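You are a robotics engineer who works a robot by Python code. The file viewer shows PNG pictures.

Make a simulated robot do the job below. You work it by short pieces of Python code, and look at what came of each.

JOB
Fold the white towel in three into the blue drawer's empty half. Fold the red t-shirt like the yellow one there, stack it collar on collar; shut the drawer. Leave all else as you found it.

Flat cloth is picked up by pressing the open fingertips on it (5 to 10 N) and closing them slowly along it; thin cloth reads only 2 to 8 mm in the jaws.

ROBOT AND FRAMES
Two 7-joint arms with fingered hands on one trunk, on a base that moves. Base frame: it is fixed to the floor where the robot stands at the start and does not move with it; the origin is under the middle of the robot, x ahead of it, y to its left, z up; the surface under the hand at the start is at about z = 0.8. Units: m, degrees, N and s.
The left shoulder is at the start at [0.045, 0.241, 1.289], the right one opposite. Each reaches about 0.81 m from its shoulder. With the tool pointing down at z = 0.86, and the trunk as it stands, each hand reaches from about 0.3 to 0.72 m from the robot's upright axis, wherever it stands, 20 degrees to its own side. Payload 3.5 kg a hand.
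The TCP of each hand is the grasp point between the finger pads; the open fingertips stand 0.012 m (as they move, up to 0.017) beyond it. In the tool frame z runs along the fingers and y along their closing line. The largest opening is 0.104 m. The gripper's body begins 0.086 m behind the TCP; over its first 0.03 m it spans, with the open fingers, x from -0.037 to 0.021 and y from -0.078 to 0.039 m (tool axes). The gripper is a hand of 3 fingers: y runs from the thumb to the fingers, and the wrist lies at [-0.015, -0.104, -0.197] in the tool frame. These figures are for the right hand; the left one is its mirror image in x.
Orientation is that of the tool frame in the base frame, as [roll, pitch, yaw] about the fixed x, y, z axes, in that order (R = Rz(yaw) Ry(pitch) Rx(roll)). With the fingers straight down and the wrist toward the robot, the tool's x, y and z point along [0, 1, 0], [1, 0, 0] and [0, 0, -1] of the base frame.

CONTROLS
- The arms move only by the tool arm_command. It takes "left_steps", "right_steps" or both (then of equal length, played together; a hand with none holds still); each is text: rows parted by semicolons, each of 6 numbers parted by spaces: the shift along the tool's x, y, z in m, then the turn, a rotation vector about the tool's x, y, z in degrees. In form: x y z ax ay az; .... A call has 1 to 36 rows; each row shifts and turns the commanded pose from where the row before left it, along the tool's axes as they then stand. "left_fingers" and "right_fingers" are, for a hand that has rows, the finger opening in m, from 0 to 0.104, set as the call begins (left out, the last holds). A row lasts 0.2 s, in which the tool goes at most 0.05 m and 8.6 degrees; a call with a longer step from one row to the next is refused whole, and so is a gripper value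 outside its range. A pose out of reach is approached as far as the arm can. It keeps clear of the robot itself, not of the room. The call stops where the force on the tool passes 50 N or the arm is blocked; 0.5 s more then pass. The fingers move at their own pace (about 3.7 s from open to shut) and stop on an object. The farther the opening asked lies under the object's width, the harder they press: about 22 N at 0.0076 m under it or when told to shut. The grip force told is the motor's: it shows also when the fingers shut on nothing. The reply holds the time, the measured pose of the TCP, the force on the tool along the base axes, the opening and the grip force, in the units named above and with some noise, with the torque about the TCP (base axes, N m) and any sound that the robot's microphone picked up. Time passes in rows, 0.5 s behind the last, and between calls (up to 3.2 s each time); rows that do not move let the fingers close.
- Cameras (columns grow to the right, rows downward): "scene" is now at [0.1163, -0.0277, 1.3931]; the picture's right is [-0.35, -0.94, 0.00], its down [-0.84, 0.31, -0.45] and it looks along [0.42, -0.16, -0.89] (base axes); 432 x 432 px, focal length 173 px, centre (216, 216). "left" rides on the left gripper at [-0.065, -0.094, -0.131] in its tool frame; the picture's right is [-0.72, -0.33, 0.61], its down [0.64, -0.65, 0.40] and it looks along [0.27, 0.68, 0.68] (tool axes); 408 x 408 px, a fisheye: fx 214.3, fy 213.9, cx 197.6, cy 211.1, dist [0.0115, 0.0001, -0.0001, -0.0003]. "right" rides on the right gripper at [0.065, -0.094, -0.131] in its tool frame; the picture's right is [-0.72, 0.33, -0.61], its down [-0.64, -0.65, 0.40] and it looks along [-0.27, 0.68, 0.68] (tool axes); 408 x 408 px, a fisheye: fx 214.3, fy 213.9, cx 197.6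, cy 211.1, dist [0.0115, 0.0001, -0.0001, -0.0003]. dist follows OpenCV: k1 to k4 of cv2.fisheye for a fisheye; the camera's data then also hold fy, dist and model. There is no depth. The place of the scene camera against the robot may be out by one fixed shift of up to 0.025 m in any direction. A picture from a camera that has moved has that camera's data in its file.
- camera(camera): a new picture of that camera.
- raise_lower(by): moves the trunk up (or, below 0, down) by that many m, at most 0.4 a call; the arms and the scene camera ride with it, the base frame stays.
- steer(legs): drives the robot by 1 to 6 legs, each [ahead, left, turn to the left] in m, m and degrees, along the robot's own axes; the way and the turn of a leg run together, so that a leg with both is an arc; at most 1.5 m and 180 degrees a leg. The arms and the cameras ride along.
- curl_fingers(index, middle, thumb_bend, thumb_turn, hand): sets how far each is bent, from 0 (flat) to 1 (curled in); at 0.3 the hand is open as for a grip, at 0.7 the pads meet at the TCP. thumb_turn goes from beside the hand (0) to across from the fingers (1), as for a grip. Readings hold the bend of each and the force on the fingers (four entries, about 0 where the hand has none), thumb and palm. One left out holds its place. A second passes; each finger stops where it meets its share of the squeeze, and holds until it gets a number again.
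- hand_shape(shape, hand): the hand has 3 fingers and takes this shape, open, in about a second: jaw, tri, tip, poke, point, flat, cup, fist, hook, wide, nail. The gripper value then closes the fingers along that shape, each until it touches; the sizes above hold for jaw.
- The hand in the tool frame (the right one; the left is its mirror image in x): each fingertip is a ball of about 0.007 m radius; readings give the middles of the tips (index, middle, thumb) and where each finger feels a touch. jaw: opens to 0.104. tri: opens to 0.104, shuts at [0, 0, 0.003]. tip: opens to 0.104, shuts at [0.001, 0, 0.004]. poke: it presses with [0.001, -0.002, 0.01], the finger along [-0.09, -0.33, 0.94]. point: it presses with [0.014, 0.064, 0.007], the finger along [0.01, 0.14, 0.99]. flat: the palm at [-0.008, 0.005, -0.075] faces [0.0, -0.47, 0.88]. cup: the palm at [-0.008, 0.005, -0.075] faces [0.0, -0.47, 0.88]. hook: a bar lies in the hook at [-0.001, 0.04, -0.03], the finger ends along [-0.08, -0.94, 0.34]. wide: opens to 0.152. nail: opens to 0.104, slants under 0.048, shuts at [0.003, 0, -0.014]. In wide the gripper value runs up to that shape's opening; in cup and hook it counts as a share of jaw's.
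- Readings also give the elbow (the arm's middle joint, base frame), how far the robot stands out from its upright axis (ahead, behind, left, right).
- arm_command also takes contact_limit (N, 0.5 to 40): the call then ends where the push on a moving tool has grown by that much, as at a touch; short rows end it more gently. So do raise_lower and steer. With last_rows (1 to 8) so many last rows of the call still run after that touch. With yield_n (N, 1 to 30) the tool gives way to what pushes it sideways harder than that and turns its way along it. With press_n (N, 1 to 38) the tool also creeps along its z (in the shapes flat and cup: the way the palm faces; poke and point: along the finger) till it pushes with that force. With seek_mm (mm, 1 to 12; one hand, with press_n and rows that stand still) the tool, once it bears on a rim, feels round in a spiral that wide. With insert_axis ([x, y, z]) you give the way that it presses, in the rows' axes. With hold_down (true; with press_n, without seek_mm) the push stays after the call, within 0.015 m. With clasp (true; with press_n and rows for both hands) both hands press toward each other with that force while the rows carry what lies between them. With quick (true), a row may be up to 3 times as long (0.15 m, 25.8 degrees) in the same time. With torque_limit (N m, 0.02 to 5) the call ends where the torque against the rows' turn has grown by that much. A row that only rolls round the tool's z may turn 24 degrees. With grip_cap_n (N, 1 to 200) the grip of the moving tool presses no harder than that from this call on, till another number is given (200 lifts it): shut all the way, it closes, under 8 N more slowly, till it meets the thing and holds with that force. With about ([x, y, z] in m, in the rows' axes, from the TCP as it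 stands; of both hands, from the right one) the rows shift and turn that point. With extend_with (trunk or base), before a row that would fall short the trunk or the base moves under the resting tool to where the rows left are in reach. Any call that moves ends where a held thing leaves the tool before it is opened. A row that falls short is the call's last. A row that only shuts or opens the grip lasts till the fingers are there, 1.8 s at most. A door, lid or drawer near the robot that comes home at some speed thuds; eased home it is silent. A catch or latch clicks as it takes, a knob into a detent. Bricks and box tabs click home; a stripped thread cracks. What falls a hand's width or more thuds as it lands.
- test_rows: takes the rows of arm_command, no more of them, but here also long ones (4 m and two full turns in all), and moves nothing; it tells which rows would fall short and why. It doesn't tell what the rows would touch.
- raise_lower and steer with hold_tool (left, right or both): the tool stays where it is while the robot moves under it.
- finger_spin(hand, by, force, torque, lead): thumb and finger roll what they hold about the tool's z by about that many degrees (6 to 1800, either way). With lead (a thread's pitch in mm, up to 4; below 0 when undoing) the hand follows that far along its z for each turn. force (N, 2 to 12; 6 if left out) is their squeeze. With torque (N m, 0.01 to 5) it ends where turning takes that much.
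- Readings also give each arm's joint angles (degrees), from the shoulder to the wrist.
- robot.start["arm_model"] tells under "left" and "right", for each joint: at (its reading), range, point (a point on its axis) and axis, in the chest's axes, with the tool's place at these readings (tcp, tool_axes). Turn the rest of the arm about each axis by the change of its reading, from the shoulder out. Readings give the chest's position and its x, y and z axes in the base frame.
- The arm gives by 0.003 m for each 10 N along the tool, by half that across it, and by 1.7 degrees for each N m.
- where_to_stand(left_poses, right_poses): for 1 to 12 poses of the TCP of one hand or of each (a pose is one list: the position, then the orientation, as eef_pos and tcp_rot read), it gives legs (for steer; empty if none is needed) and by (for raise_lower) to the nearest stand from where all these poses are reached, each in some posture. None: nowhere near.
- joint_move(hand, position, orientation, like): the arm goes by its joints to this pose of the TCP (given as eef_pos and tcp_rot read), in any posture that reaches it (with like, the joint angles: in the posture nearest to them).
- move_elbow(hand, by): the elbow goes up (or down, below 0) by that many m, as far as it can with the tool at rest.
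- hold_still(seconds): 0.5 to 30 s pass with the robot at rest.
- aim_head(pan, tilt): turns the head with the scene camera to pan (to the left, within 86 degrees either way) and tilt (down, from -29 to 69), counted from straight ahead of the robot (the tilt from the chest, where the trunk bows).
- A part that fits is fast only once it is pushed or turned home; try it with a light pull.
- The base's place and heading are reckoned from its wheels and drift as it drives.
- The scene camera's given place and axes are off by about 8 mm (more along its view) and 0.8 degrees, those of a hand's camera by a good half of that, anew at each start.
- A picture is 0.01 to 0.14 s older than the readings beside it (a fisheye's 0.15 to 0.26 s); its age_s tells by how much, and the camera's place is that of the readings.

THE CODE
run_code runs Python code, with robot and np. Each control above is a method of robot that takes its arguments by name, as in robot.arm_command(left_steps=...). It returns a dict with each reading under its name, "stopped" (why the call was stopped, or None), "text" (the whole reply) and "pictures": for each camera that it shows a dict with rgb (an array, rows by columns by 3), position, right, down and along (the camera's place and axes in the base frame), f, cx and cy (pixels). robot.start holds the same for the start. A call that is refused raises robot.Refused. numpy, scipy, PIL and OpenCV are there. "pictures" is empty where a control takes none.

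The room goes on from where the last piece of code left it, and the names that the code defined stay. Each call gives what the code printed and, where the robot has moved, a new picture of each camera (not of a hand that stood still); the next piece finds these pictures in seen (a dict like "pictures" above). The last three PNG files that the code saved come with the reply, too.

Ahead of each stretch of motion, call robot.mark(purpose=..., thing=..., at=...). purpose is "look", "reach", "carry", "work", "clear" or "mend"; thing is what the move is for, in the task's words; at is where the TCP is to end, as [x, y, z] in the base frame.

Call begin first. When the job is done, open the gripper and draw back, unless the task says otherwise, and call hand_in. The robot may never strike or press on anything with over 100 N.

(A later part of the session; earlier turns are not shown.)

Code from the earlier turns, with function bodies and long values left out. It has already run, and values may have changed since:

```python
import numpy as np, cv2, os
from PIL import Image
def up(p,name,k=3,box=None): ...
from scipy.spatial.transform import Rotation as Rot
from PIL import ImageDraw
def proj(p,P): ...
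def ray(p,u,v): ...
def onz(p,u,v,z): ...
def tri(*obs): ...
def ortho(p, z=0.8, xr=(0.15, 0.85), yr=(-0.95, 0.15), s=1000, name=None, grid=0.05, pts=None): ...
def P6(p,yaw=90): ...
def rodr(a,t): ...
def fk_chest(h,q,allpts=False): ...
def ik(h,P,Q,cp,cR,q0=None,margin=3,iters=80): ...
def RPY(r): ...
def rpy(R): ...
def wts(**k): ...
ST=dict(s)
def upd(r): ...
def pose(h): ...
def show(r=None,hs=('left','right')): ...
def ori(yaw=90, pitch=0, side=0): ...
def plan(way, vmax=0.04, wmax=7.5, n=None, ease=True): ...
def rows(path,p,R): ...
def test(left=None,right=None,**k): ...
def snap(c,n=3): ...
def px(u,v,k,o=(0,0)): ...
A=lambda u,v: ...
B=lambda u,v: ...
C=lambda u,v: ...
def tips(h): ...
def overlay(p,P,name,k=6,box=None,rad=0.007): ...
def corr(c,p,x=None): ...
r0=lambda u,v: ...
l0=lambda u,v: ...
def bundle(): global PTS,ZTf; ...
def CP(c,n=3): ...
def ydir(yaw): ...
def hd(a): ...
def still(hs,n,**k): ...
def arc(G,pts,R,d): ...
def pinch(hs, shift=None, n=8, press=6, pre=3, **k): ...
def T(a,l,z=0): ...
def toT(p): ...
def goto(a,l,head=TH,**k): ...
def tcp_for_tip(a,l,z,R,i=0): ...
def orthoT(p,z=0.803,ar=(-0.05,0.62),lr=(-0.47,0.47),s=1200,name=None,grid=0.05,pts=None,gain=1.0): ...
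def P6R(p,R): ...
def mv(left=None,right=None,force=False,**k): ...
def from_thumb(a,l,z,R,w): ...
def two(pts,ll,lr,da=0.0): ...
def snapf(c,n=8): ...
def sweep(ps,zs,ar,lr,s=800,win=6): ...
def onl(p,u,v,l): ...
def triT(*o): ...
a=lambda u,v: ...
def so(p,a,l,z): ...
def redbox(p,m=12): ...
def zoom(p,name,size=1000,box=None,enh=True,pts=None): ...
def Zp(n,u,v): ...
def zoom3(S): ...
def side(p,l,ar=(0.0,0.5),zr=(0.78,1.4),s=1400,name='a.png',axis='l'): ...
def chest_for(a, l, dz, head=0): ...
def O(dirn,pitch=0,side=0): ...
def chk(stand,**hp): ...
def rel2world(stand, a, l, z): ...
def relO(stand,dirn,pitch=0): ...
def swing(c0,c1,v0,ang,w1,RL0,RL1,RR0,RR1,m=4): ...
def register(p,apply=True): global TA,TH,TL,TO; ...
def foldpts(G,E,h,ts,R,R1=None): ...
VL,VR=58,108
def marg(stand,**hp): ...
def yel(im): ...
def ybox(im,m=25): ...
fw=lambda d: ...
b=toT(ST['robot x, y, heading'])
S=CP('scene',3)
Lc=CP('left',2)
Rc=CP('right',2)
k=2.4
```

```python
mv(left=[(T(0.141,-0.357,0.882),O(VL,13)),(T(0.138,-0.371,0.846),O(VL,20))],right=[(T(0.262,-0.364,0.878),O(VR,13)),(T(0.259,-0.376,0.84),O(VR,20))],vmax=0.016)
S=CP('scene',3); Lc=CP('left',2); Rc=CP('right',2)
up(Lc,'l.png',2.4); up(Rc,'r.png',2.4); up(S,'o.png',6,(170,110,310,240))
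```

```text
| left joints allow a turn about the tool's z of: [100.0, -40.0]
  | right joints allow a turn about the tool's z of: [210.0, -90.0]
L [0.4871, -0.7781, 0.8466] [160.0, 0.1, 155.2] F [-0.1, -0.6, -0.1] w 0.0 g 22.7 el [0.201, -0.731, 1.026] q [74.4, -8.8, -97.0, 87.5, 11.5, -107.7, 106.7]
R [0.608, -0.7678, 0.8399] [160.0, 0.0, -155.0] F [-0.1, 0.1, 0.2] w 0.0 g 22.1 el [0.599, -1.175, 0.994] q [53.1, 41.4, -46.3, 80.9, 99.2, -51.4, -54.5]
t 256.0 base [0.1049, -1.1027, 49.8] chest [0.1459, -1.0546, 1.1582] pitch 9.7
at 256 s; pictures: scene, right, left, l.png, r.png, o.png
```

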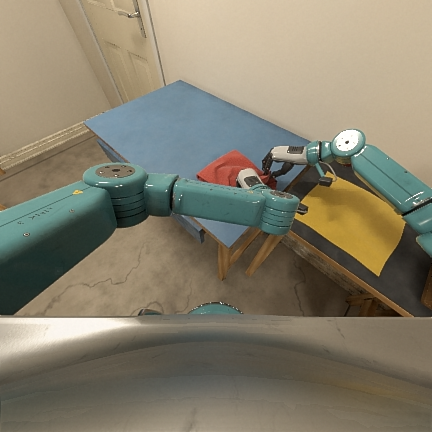

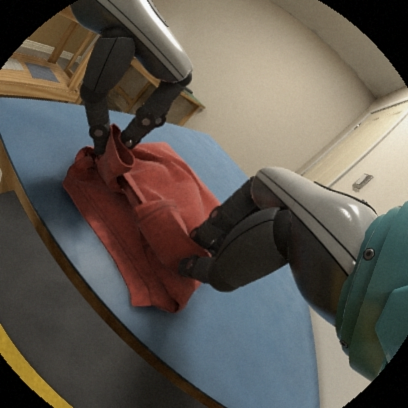

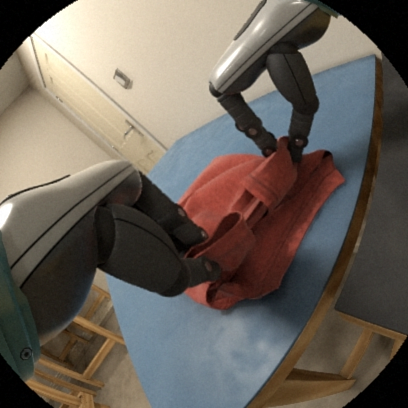

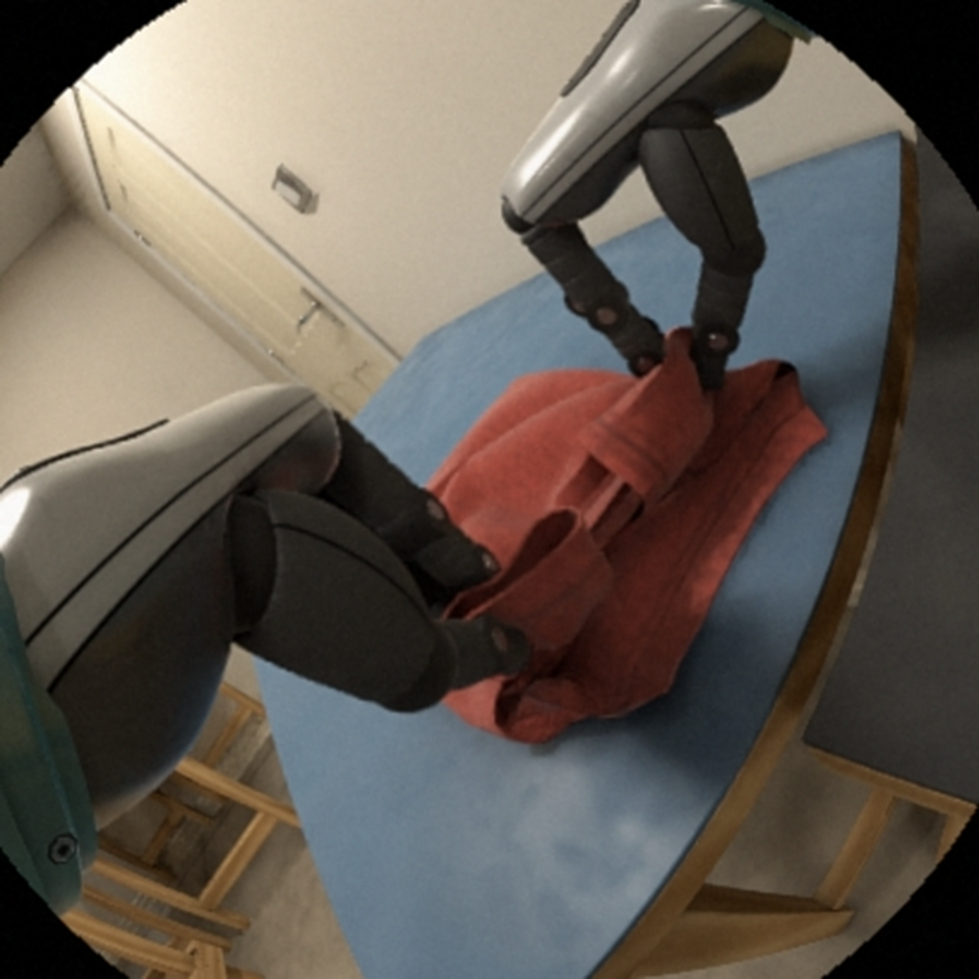

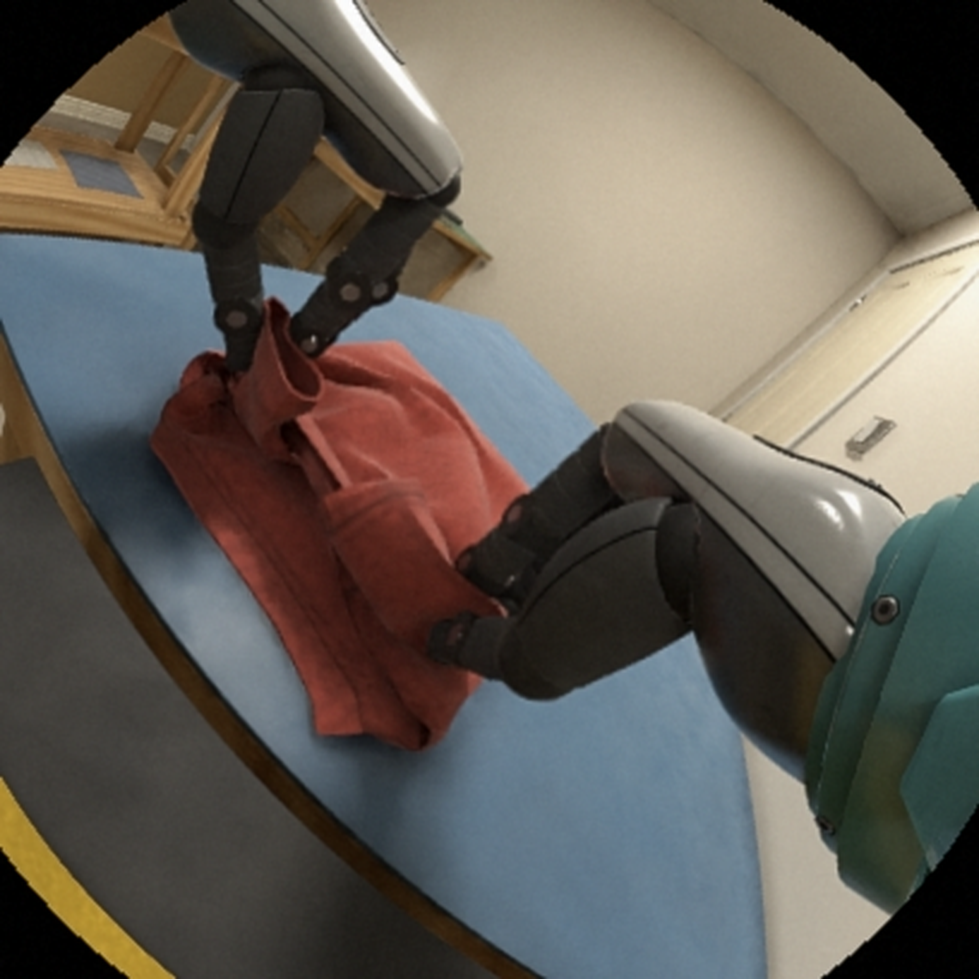

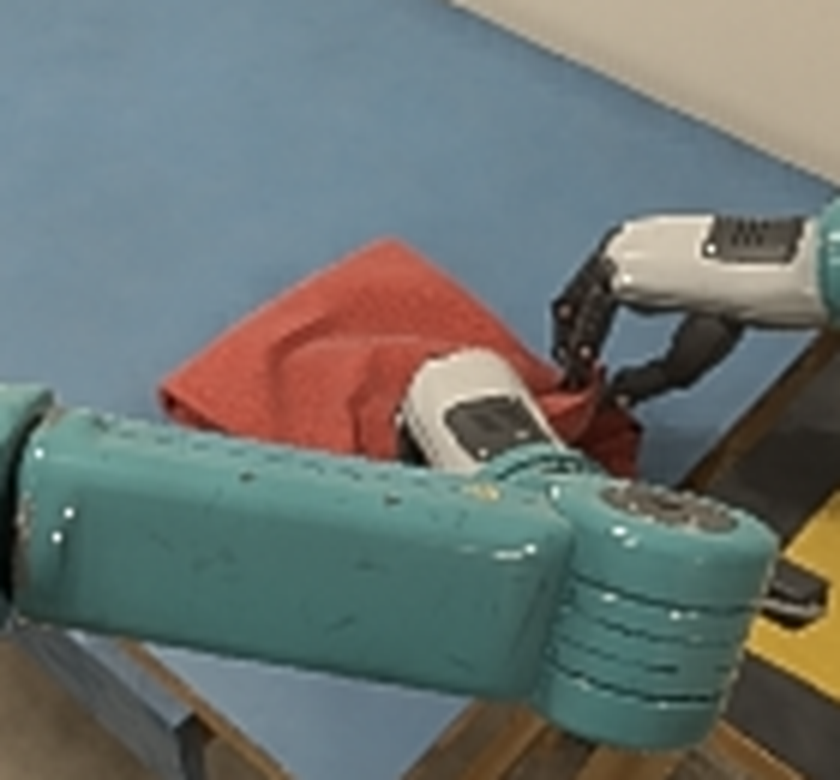

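```python
print('fold near',triT((S,170+163/6,110+388/6),(Rc,400/k,343/k)),'far',triT((S,170+392/6,110+240/6),(Lc,515/k,378/k)))
print('fold near',toT(onz(S,170+163/6,110+388/6,0.815)),'far',toT(onz(S,170+392/6,110+240/6,0.815)))
print('body hem',triT((Lc,610/k,485/k),(Rc,322/k,455/k)))
print('collar',toT(onz(Lc,828/k,436/k,0.803)),toT(onz(Rc,316/k,733/k,0.803)),toT(onz(Lc,668/k,691/k,0.803)))
wl=[(T(0.137,-0.388,0.843),O(VL,16)),(T(0.136,-0.42,0.838),O(VL,10)),(T(0.136,-0.44,0.85),O(VL,8)),(T(0.13,-0.43,0.89),O(VL-5,8))]
wr=[(T(0.258,-0.392,0.835),O(VR,16)),(T(0.257,-0.425,0.831),O(VR,10)),(T(0.257,-0.445,0.845),O(VR,8)),(T(0.27,-0.435,0.89),O(VR,8))]
test(left=wl,right=wr,vmax=0.012)
```

```text
fold near (array([ 0.115, -0.199]), np.float64(0.829), [[-0.0, 0.3], [0.6, -0.0]]) far (array([ 0.296, -0.215]), np.float64(0.832), [[-0.7, 0.9], [0.2, -2.3]])
fold near [ 0.124 -0.187] far [ 0.32  -0.202]
body hem (array([ 0.192, -0.392]), np.float64(0.846), [[-0.2, -0.1], [-0.2, 0.1]])
collar [ 0.252 -0.435] [ 0.257 -0.429] [ 0.147 -0.418]
12 rows: every row is in reach
left fingertips at the last pose, as now bent (base frame): [[0.493, -0.837, 0.886], [0.479, -0.829, 0.886], [0.48, -0.847, 0.885]]
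right fingertips at the last pose, as now bent (base frame): [[0.619, -0.826, 0.886], [0.638, -0.818, 0.886], [0.632, -0.836, 0.885]]
at 256 s; pictures: scene
```

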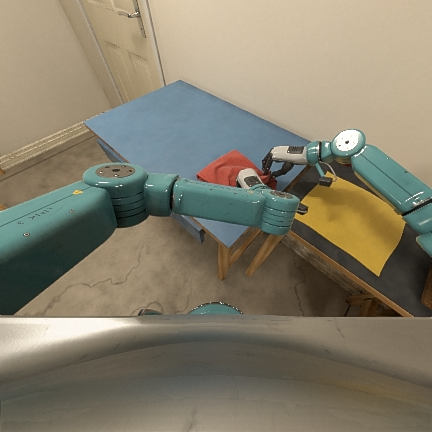

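```python
robot.mark(purpose='clear',thing='red t-shirt',at=[float(x) for x in T(0.13,-0.43,0.89)])
mv(left=[(T(0.134,-0.384,0.845),O(VL,17))],right=[(T(0.26,-0.389,0.838),O(VR,17))],lf=0.026,rf=0.026,n=5,ease=False,quiet=True)
mv(left=[(T(0.133,-0.418,0.842),O(VL,12)),(T(0.133,-0.436,0.852),O(VL,9)),(T(0.125,-0.425,0.895),O(VL-6,6))],
   right=[(T(0.259,-0.423,0.835),O(VR,12)),(T(0.259,-0.441,0.846),O(VR,9)),(T(0.28,-0.43,0.895),O(VR,6))],vmax=0.013)
S=CP('scene',3); Lc=CP('left',2); Rc=CP('right',2)
up(Lc,'l.png',2.4); up(Rc,'r.png',2.4); orthoT(Rc,0.815,(0.05,0.38),(-0.47,-0.1),2400,'o.png',grid=0.02)
```

```text
| left joints allow a turn about the tool's z of: [180.0, -30.0]
  | right joints allow a turn about the tool's z of: [190.0, -130.0]
L [0.4802, -0.8327, 0.8941] [174.2, 0.1, 149.3] F [-0.2, 0.0, -0.4] w 0.027 g 0.1 el [0.215, -0.726, 1.059] q [80.5, -10.2, -88.3, 94.0, 29.4, -109.6, 102.5]
R [0.6346, -0.8188, 0.8952] [173.9, 0.2, -155.0] F [0.0, -1.4, -0.1] w 0.023 g 0.0 el [0.624, -1.192, 1.042] q [63.1, 49.2, -49.1, 89.4, 92.3, -65.3, -39.0]
t 259.8 base [0.1049, -1.1026, 49.8] chest [0.1463, -1.0543, 1.1576] pitch 9.8
at 260 s; pictures: scene, right, left, l.png, r.png, o.png
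```

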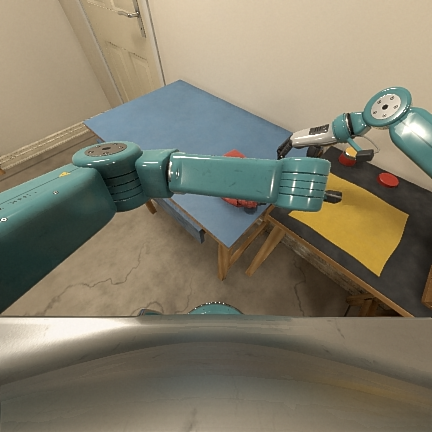

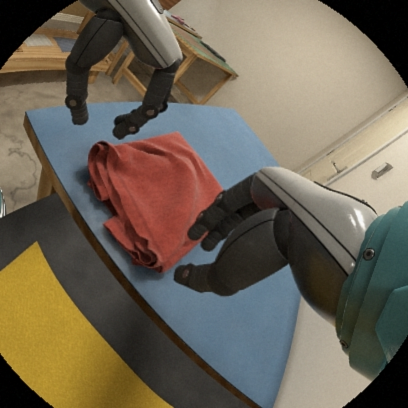

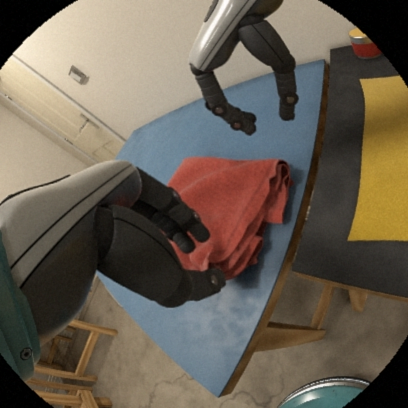

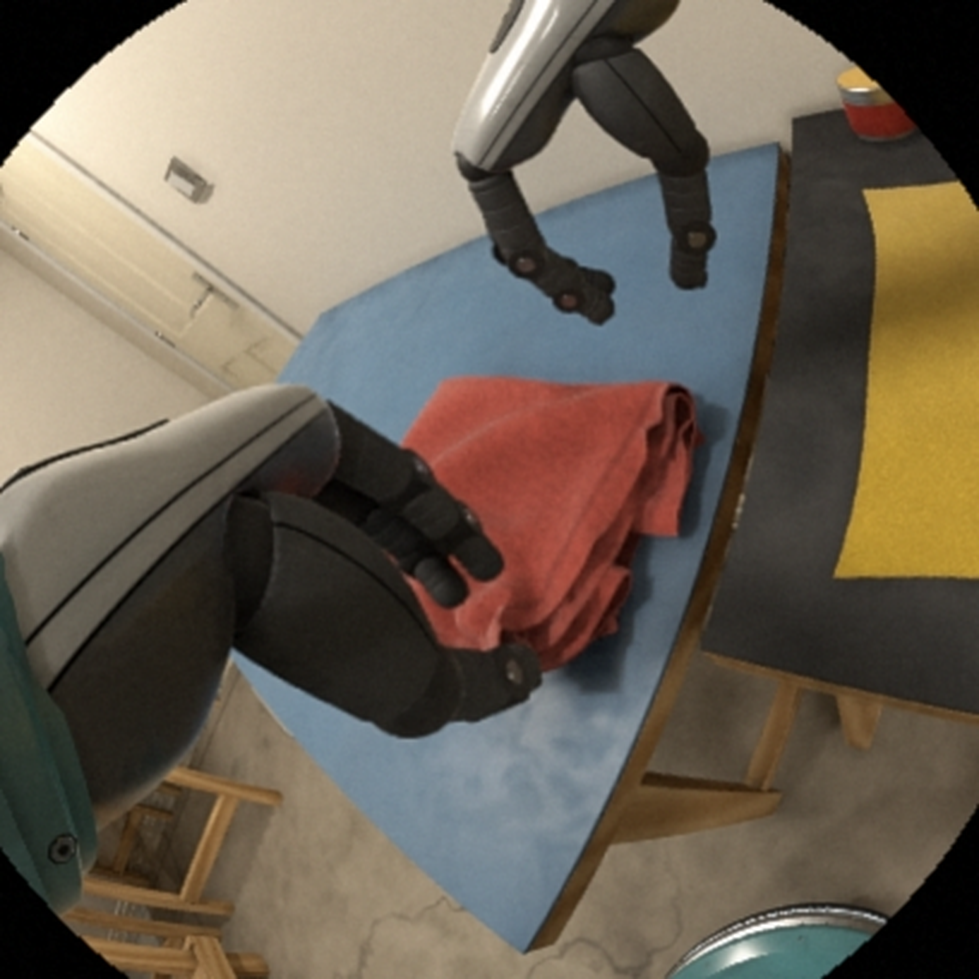

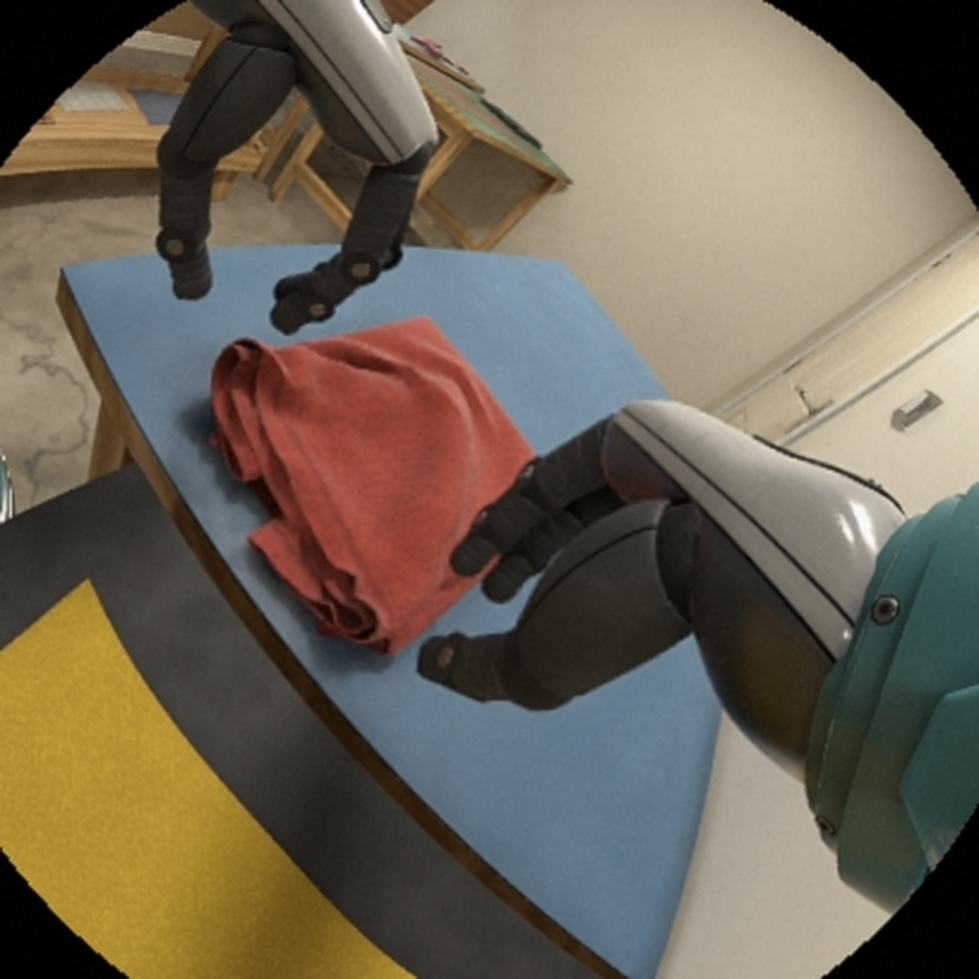

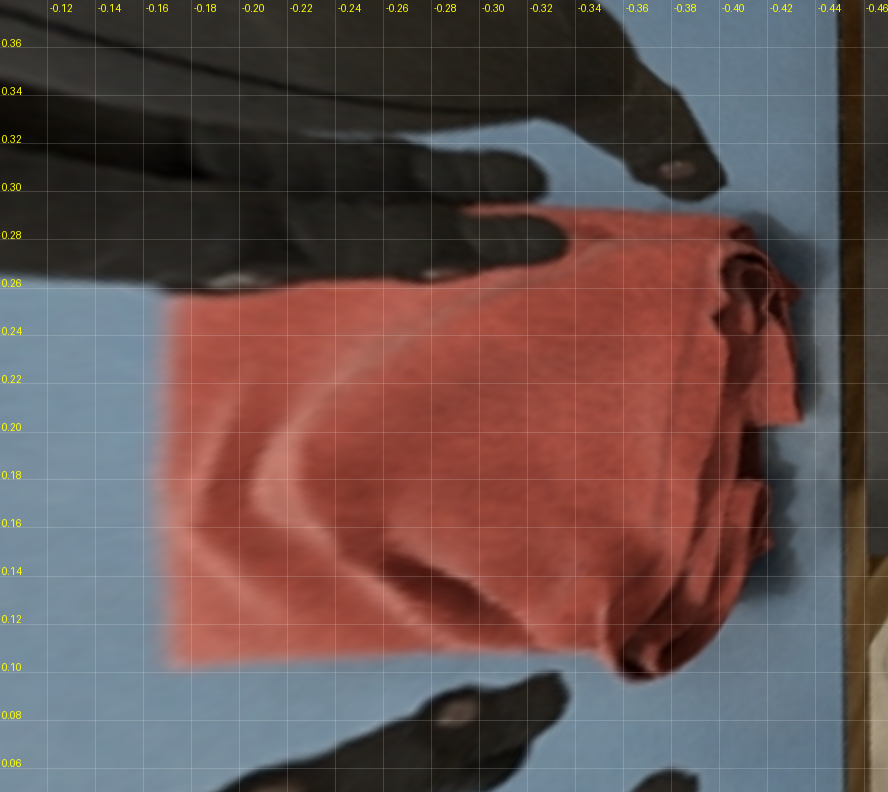

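```python
Rh=O(3,53)
for st in [(-0.26,-0.55,-0.133,40),(-0.26,-0.56,-0.133,45),(-0.28,-0.56,-0.133,40)]:
    for a in (-0.05,-0.2,-0.335):
        chk(st,left=(T(a,-0.02,0.715),Rh))
    chk(st,left=(T(0.15,-0.215,0.82),O(VL,-6)),right=(T(0.265,-0.225,0.82),O(VR,-6)))
    chk(st,left=(T(0.14,-0.30,1.07),O(VL,10)),right=(T(0.26,-0.30,1.07),O(VR,10)))
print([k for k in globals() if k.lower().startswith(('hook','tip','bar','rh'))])
```

```text
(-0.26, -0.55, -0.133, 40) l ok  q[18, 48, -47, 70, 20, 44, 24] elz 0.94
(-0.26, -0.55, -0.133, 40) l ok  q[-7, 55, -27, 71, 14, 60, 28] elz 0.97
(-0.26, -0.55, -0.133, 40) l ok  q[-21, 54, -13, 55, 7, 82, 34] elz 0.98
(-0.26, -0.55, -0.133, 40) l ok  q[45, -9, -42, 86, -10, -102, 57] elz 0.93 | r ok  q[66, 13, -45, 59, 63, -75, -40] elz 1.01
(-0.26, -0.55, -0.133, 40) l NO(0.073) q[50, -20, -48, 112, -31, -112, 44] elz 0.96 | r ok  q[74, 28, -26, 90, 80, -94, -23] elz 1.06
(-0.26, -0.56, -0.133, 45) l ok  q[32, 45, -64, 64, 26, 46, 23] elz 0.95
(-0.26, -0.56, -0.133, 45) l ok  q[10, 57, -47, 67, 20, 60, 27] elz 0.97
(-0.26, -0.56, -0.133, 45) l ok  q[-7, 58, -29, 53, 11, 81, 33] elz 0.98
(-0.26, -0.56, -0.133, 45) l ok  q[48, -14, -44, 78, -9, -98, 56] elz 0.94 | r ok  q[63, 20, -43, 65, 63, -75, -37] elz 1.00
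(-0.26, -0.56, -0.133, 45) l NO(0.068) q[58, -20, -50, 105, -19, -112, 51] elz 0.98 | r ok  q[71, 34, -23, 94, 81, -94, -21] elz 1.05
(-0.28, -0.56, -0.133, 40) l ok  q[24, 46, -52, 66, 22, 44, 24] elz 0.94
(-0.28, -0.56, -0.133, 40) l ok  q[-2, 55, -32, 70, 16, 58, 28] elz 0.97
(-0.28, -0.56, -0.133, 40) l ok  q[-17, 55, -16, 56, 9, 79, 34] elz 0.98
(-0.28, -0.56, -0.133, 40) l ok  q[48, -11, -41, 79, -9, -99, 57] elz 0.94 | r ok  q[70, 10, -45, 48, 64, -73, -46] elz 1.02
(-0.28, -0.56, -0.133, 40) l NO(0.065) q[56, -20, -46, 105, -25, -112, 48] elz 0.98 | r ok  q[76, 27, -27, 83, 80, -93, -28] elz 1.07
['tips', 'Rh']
at 260 s; pictures: none, as the robot has not moved
```

```python
robot.mark(purpose='reach',thing='blue drawer',at=[float(x) for x in T(-0.05,-0.02,0.715)])
goto(-0.262,-0.562,ST['robot x, y, heading'][2])
print(toT(pose('left')[0]),toT(pose('right')[0]))
w=[(T(0.05,-0.17,0.90),O(30,25)),(T(-0.045,-0.04,0.86),O(8,46)),(T(-0.065,-0.02,0.80),Rh)]
test(left=w)
```

```text
L [0.4886, -0.7473, 0.8941] [174.2, 0.1, 149.3] F [0.0, -0.1, -0.4] w 0.0268 g 0.1 el [0.223, -0.641, 1.058] q [80.4, -10.2, -88.3, 94.0, 29.3, -109.6, 102.4]
R [0.6432, -0.7333, 0.8949] [173.8, 0.2, -155.1] F [0.0, -0.2, 0.5] w 0.023 g 0.0 el [0.632, -1.107, 1.042] q [63.0, 49.2, -49.1, 89.3, 92.3, -65.2, -39.1]
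t 261.1 base [0.1105, -1.0174, 50.0] chest [0.1542, -0.9683, 1.1576] pitch 9.8
base in table frame [-0.265 -0.562]
[ 0.143 -0.341] [ 0.298 -0.346]
13 rows: left hand would fall short: row 13 (row 13: joint 3, 7 at its end (1 is at the shoulder); short by 0.017 m and 2.0 degrees; another posture of the arm reaches the last pose; with extend_with the robot looks for a place from which the rows are in reach)
left fingertips at the last pose, as now bent (base frame): [[0.258, -0.458, 0.814], [0.255, -0.441, 0.814], [0.232, -0.456, 0.782]]
at 261 s; pictures: scene, right, left
```

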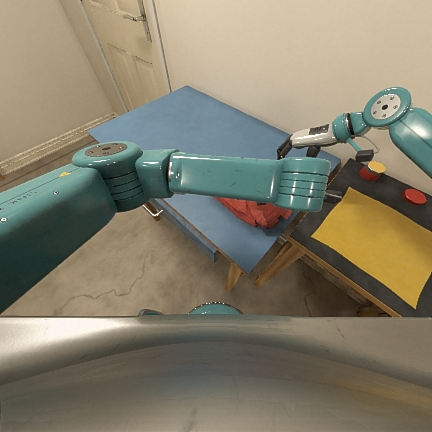

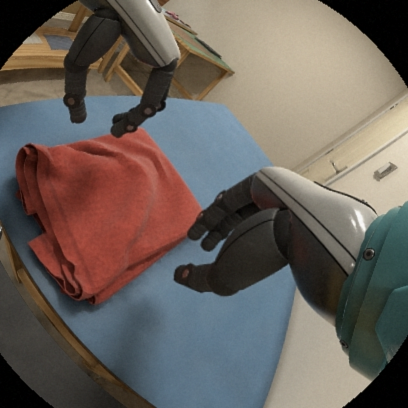

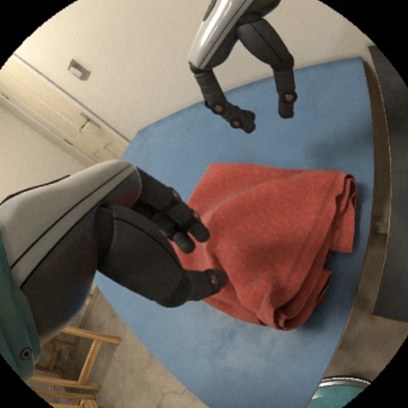

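```python
cp=np.array(ST['chest position']); cR=np.array(ST['chest axes']).T
q0=np.array(ST['left_joint angles'],float)
def jpath(h,q0,q1,n=9):
    for t in np.linspace(0,1,n):
        p,R,pts,ax=fk_chest(h,q0+(q1-q0)*t,True); P=cp+cR@p; Rw=cR@R; cam=P+Rw@[-0.065 if h=='left' else 0.065,-0.094,-0.131]; el=cp+cR@pts[3]; wr=cp+cR@pts[5]
        print('%.2f'%t,'tcp',toT(P),round(P[2],3),'cam',toT(cam),round(cam[2],2),'wr',toT(wr),round(wr[2],2),'el',toT(el),round(el[2],2))
Ph=T(-0.085,-0.03,0.85)
q1,e=ik('left',Ph,O(3,50),cp,cR,[25,45,-50,80,20,35,25]); print(q1.round(),e)
jpath('left',q0,q1)
```

```text
[ 10.  69. -36. 104.  32.  25.  24.] 1.3084294544219911e-06
0.00 tcp [ 0.143 -0.341] 0.894 cam [ 0.129 -0.465] 1.01 wr [ 0.055 -0.429] 1.08 el [-0.107 -0.202] 1.06
0.12 tcp [ 0.15  -0.329] 0.85 cam [ 0.122 -0.418] 1.0 wr [ 0.055 -0.359] 1.05 el [-0.148 -0.169] 1.02
0.25 tcp [ 0.149 -0.304] 0.817 cam [ 0.102 -0.363] 0.97 wr [ 0.038 -0.289] 1.01 el [-0.2   -0.145] 0.98
0.38 tcp [ 0.138 -0.263] 0.793 cam [ 0.066 -0.305] 0.95 wr [ 0.002 -0.225] 0.97 el [-0.26  -0.129] 0.95
0.50 tcp [ 0.111 -0.21 ] 0.777 cam [ 0.015 -0.25 ] 0.92 wr [-0.05  -0.168] 0.93 el [-0.325 -0.119] 0.94
0.62 tcp [ 0.07  -0.151] 0.772 cam [-0.048 -0.202] 0.89 wr [-0.113 -0.121] 0.9 el [-0.39  -0.115] 0.94
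0.75 tcp [ 0.018 -0.096] 0.781 cam [-0.117 -0.163] 0.87 wr [-0.182 -0.083] 0.88 el [-0.449 -0.114] 0.96
0.88 tcp [-0.037 -0.054] 0.808 cam [-0.184 -0.131] 0.86 wr [-0.248 -0.051] 0.88 el [-0.499 -0.112] 0.99
1.00 tcp [-0.085 -0.03 ] 0.85 cam [-0.242 -0.103] 0.86 wr [-0.304 -0.026] 0.9 el [-0.534 -0.109] 1.03
at 261 s; pictures: none, as the robot has not moved
```

```python
def jposes(h,q0,q1,ts):
    o=[]
    for t in ts:
        p,R=fk_chest(h,q0+(q1-q0)*t,True)[:2]; o.append((cp+cR@p,cR@R))
    return o
tail=[(T(-0.06,-0.02,0.78),Rh),(T(-0.05,-0.02,0.715),Rh),(T(-0.335,-0.02,0.715),Rh)]
J=jposes('left',q0,q1,[0.25,0.5,0.75,1])
for name,zs in (('a',[0.895,0.875,0.855,0.83]),):
    w=[(np.r_[P[:2],z],R) for (P,R),z in zip(J,zs)]
    print([np.round(Rot.from_matrix(R).as_euler('xyz',degrees=True)).tolist() for P,R in w])
    test(left=w+tail)
for w in ([(T(0.06,-0.2,0.89),O(40,10)),(T(-0.06,-0.04,0.86),O(20,25)),(T(-0.08,-0.03,0.82),O(8,45))],
          [(T(0.06,-0.2,0.89),O(50,35)),(T(-0.06,-0.04,0.86),O(40,53)),(T(-0.08,-0.03,0.82),O(20,53))],
          [(T(0.06,-0.2,0.89),O(20,0)),(T(-0.06,-0.04,0.86),O(3,10)),(T(-0.08,-0.03,0.82),O(3,35))]):
    test(left=w+tail)
```

```text
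[[-172.0, 19.0, 138.0], [176.0, 33.0, 127.0], [150.0, 26.0, 112.0], [130.0, 0.0, 100.0]]
34 rows: every row is in reach
left fingertips at the last pose, as now bent (base frame): [[-0.01, -0.491, 0.729], [-0.013, -0.474, 0.729], [-0.036, -0.49, 0.697]]
31 rows: left hand would fall short: row 18, 19, 20, 26, 28, 29, 30 (row 18: joint 3, 7 at its end (1 is at the shoulder); short by 0.005 m and 1.0 degrees; another posture of the arm reaches the last pose; with extend_with the robot looks for a place from which the rows are in reach)
left fingertips at the last pose, as now bent (base frame): [[-0.01, -0.492, 0.729], [-0.013, -0.475, 0.729], [-0.036, -0.49, 0.697]]
31 rows: left hand would fall short: row 19, 20, 21, 27, 28, 29, 30 (row 19: joint 3, 7 at its end (1 is at the shoulder); short by 0.011 m and 3.0 degrees; another posture of the arm reaches the last pose; with extend_with the robot looks for a place from which the rows are in reach)
left fingertips at the last pose, as now bent (base frame): [[-0.01, -0.491, 0.729], [-0.013, -0.474, 0.729], [-0.036, -0.489, 0.697]]
33 rows: every row is in reach
left fingertips at the last pose, as now bent (base frame): [[-0.01, -0.491, 0.729], [-0.013, -0.474, 0.729], [-0.036, -0.489, 0.696]]
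at 261 s; pictures: scene
```

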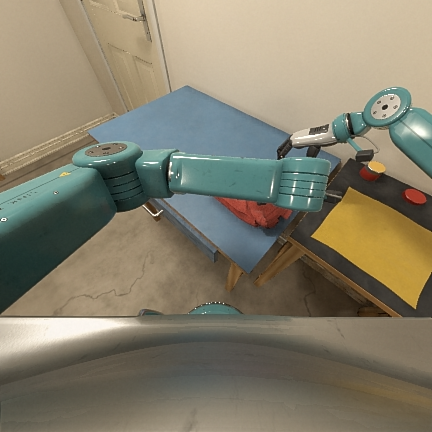

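```python
w=[(np.r_[P[:2],z],R) for (P,R),z in zip(J,[0.895,0.875,0.855,0.82])]
w[-1]=(T(-0.078,-0.02,0.815),Rh)
mv(left=w)
r=upd(robot.hand_shape(shape='hook',hand='left')); show(r,('left',))
print(ST['left_fingertips'],[ (toT(t),round(t[2],3)) for t in tips('left')])
S=CP('scene',3); Lc=CP('left',3); register(S,False)
up(Lc,'l.png',2.4); up(S,'o.png',5,(70,130,270,320))
```

```text
| left joints allow a turn about the tool's z of: [230.0, -170.0]
L [0.2288, -0.4561, 0.8156] [127.0, 0.0, 99.9] F [0.5, -2.0, -1.6] w 0.0268 g 0.1 el [-0.187, -0.65, 0.953] q [2.9, 50.0, -16.6, 92.8, -12.4, 31.5, 55.0]
t 264.9 base [0.1105, -1.017, 50.0] chest [0.1541, -0.9686, 1.1585] pitch 9.7
L [0.2292, -0.4559, 0.8158] [127.1, 0.2, 99.9] F [0.7, -2.7, -1.8] w 0.0401 g 0.0 el [-0.187, -0.65, 0.954] q [3.0, 50.1, -16.8, 92.9, -12.3, 31.2, 55.1]
t 266.5 base [0.1105, -1.017, 50.0] chest [0.1541, -0.9686, 1.1585] pitch 9.7
[[-0.0083, 0.0348, -0.0164], [0.0095, 0.0383, -0.0091], [-0.0478, 0.0492, -0.0421]] [(array([-0.069, -0.027]), np.float64(0.853)), (array([-0.062, -0.009]), np.float64(0.852)), (array([-0.079, -0.067]), np.float64(0.881))]
table shift [-0.0027  0.01  ] turn -0.02 n [42, 49] mad 0.0009
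at 266 s; pictures: scene, left, l.png, o.png
```

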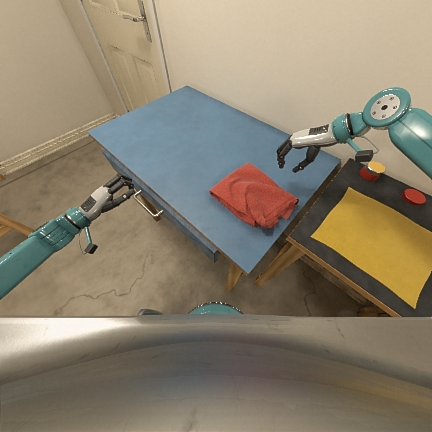

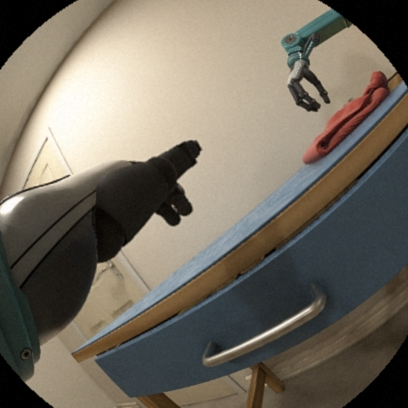

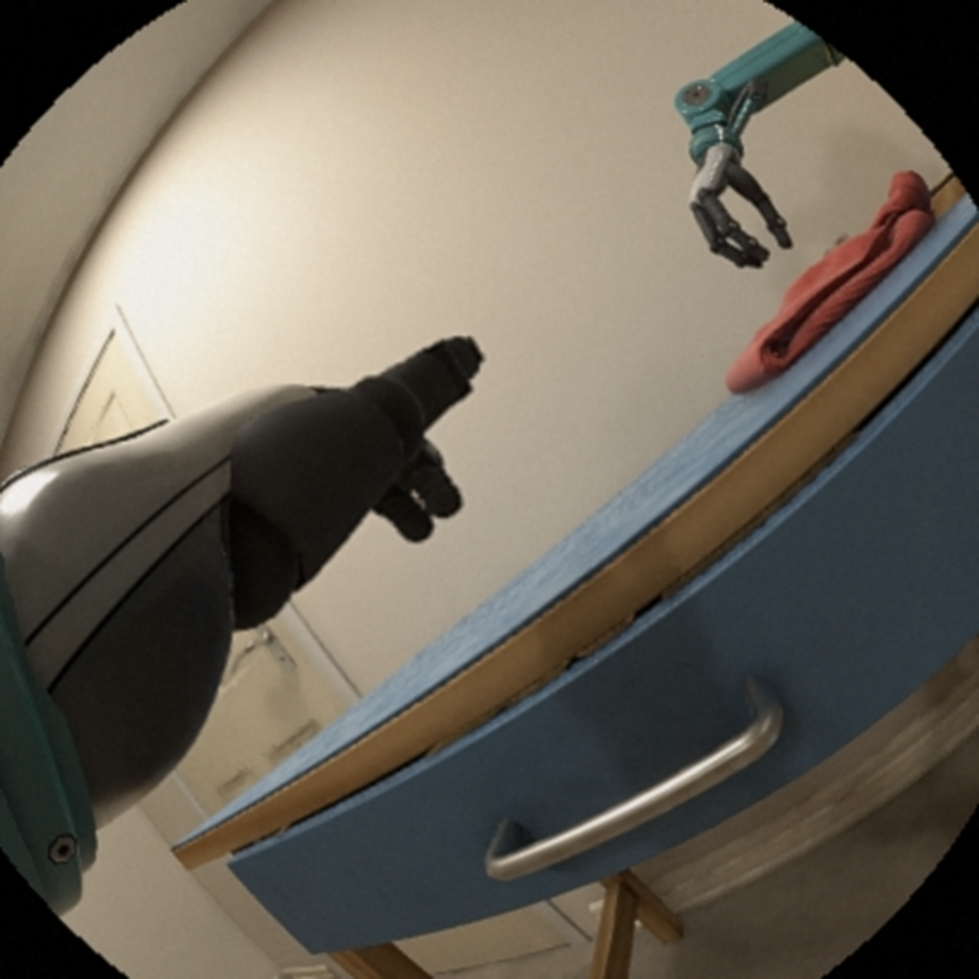

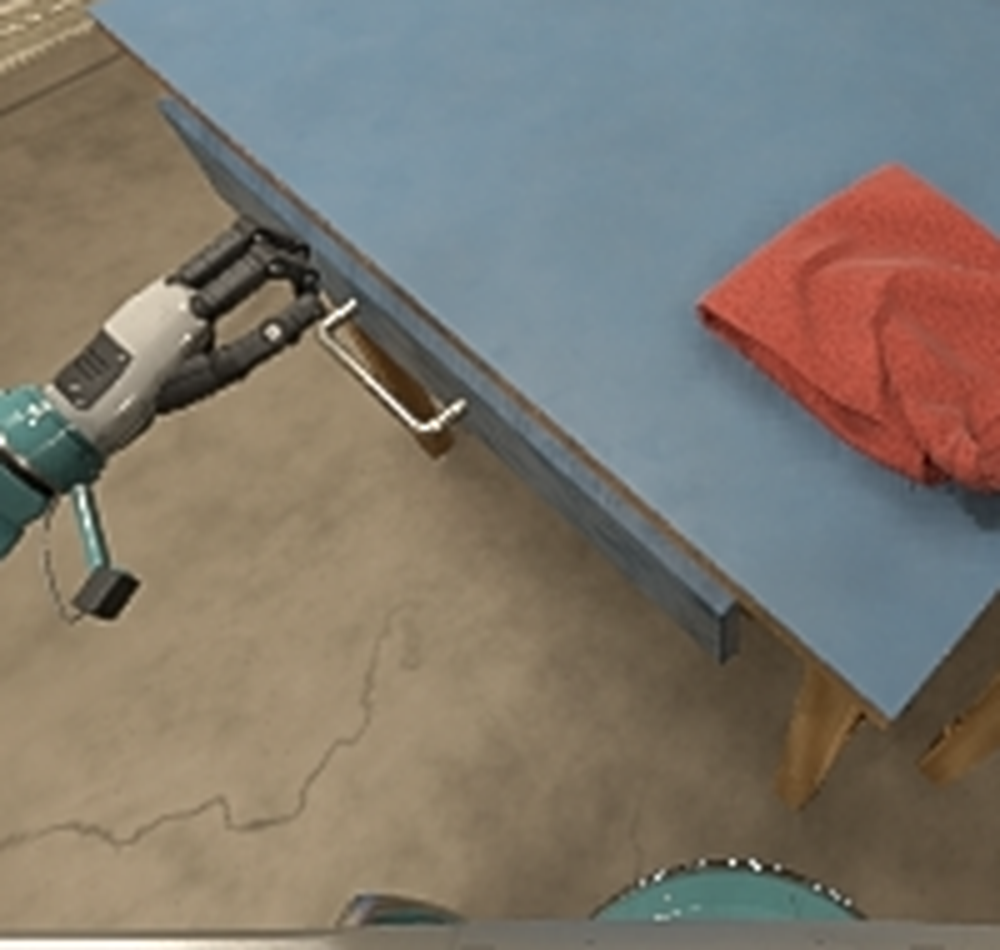

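```python
print('bend L',triT((Lc,497/k,868/k),(S,70+322/5,130+332/5)),'bend R',triT((Lc,768/k,727/k),(S,70+424/5,130+429/5)))
print('bar on z=.722',[toT(onz(Lc,u/k,v/k,0.722)).tolist() for u,v in[(530,861),(640,809),(740,751)]],[toT(onz(S,70+u/5,130+v/5,0.722)).tolist() for u,v in[(335,347),(372,384),(410,420)]])
print('post feet',triT((Lc,510/k,833/k),(S,70+352/5,130+305/5)),triT((Lc,757/k,690/k),(S,70+462/5,130+405/5)))
print('face corner',toT(onz(S,70+720/5,130+615/5,0.775)))
print('cam',toT(Lc['position']),Lc['position'][2])
```

```text
bend L (array([-0.048,  0.078]), np.float64(0.709), [[-0.7, -0.0], [0.2, 0.1]]) bend R (array([-0.05 , -0.063]), np.float64(0.712), [[-3.8, -0.3], [0.4, 0.9]])
bar on z=.722 [[-0.074, 0.037], [-0.073, -0.015], [-0.072, -0.057]] [[-0.052, 0.046], [-0.052, -0.004], [-0.052, -0.052]]
post feet (array([-0.015,  0.084]), np.float64(0.707), [[-1.3, -0.1], [0.3, 0.3]]) (array([-0.016, -0.065]), np.float64(0.711), [[-2.6, -0.2], [0.3, 0.7]])
face corner [-0.016 -0.336]
cam [-0.229 -0.091] 0.8219253042659532
at 266 s; pictures: none, as the robot has not moved
```

```python
Rc=CP('right',3)
orthoT(Rc,0.8,(-0.08,0.66),(-0.52,0.5),950,'o.png',grid=0.05)
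# project a model of the drawer front into the left picture for two table offsets
I=Image.fromarray(Lc['rgb']).resize((1224,1224),Image.LANCZOS); D=ImageDraw.Draw(I)
for da,col in((0,(255,255,0)),(-0.018,(0,255,0))):
    for a,z,l0,l1 in((0,0.8,-0.45,0.45),(0,0.775,-0.45,0.45),(-0.015,0.775,-0.333,0.333),(-0.015,0.67,-0.333,0.333),(-0.051,0.722,-0.07,0.07)):
        uv=proj(Lc,np.array([T(a+da,l,z) for l in np.linspace(l0,l1,40)]))*3+1
        for u,v in uv: D.ellipse([u-1.5,v-1.5,u+1.5,v+1.5],fill=col)
I.save('l.png')
```

```text
at 266 s; pictures: o.png, l.png
```

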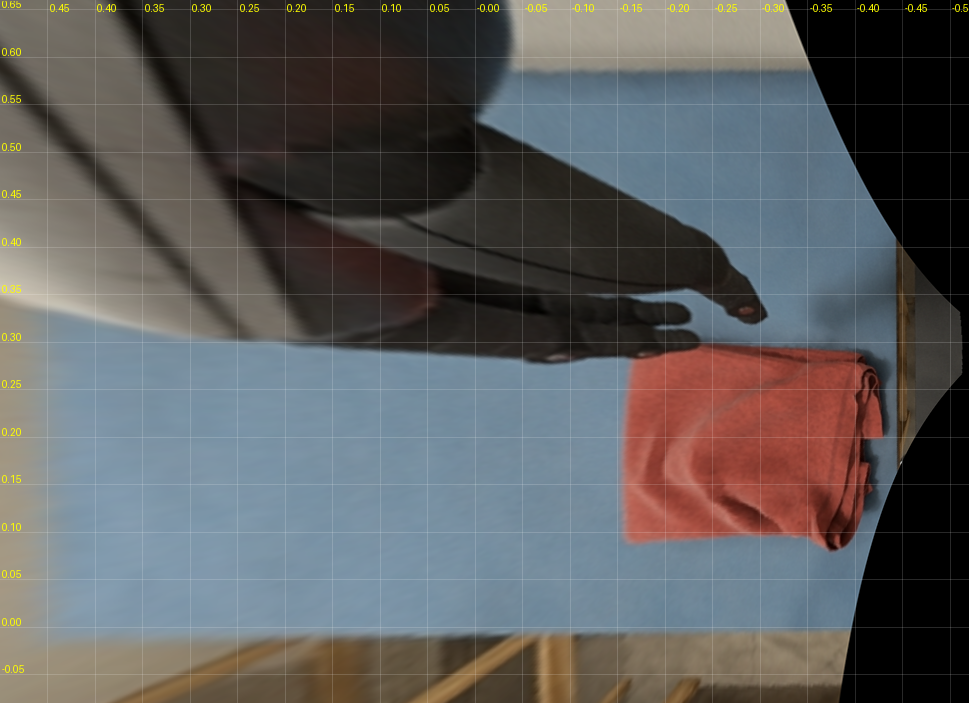

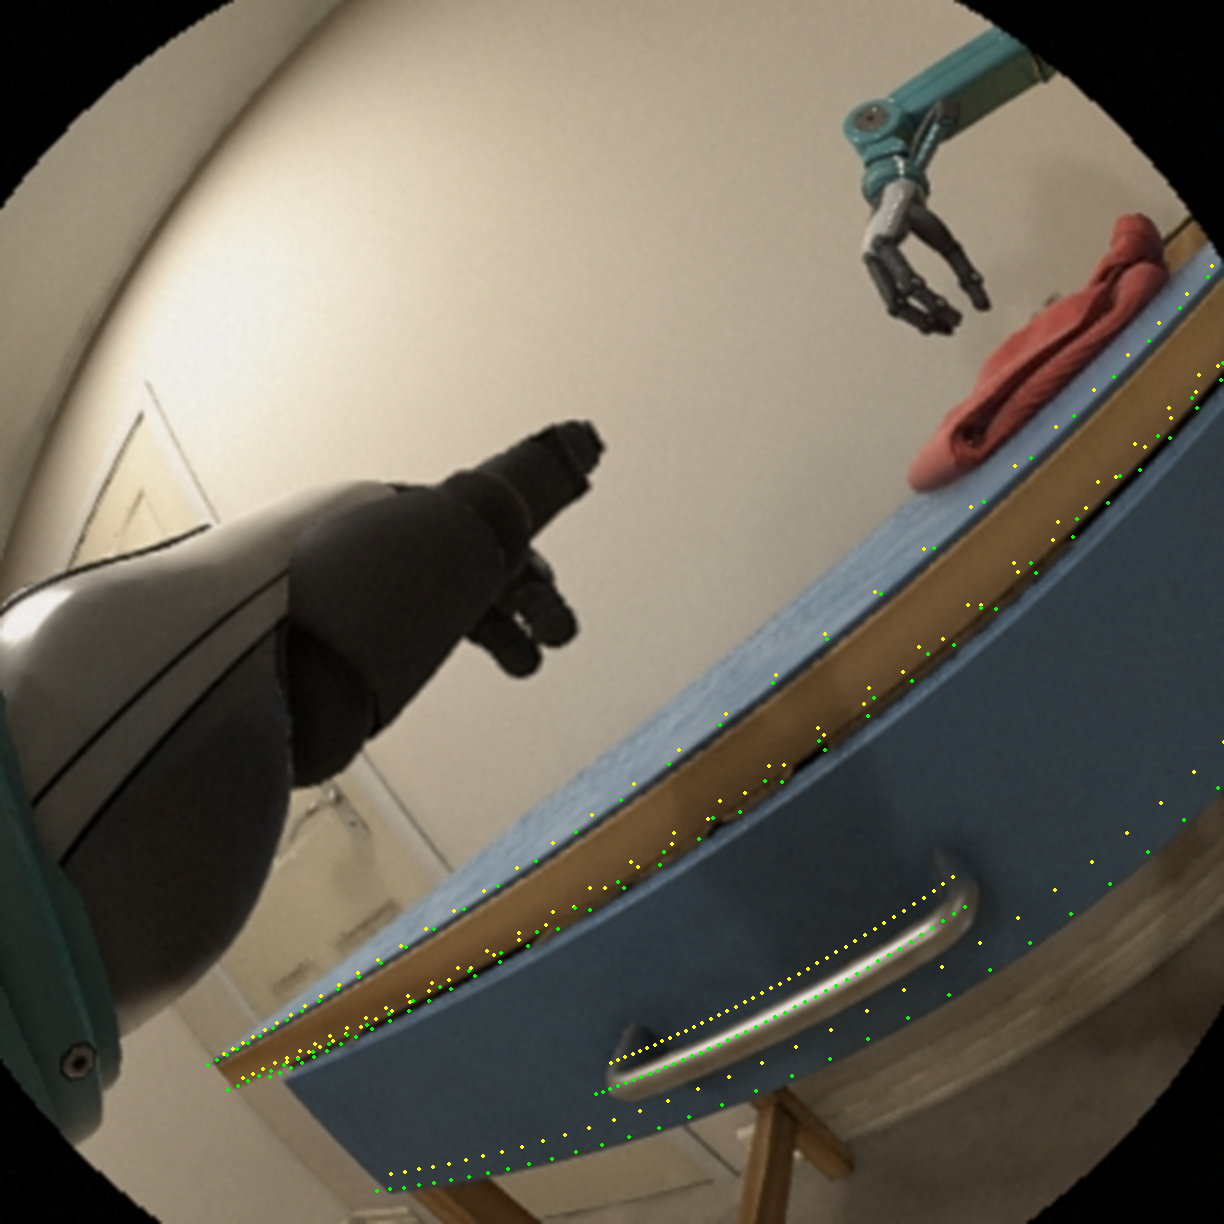

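```python
L1=Lc
ft=np.array(ST['left_fingertips'][0]); hk=lambda a,z,l=-0.012: T(a,l,z)-Rh@ft
bar=-0.064
mv(left=[(hk(bar+0.003,0.79),Rh),(hk(bar+0.010,0.745),Rh)],vmax=0.03)
Lc=CP('left',3); S=CP('scene',3)
print([ (toT(t),round(t[2],3)) for t in tips('left')], toT(Lc['position']),Lc['position'][2])
up(Lc,'l.png',3); up(S,'o.png',10,(110,170,190,240))
```

```text
| left joints allow a turn about the tool's z of: [220.0, -120.0]
L [0.2432, -0.4383, 0.7073] [126.7, -0.1, 100.4] F [0.8, -2.0, -1.8] w 0.0401 g 0.0 el [-0.104, -0.65, 0.906] q [16.7, 34.7, -23.7, 58.6, -16.4, 49.8, 46.1]
t 268.2 base [0.1105, -1.017, 50.0] chest [0.1541, -0.9687, 1.1586] pitch 9.7
[(array([-0.054, -0.012]), np.float64(0.745)), (array([-0.048,  0.007]), np.float64(0.743)), (array([-0.063, -0.054]), np.float64(0.771))] [-0.213 -0.076] 0.7120841339164654
at 268 s; pictures: scene, left, l.png, o.png
```

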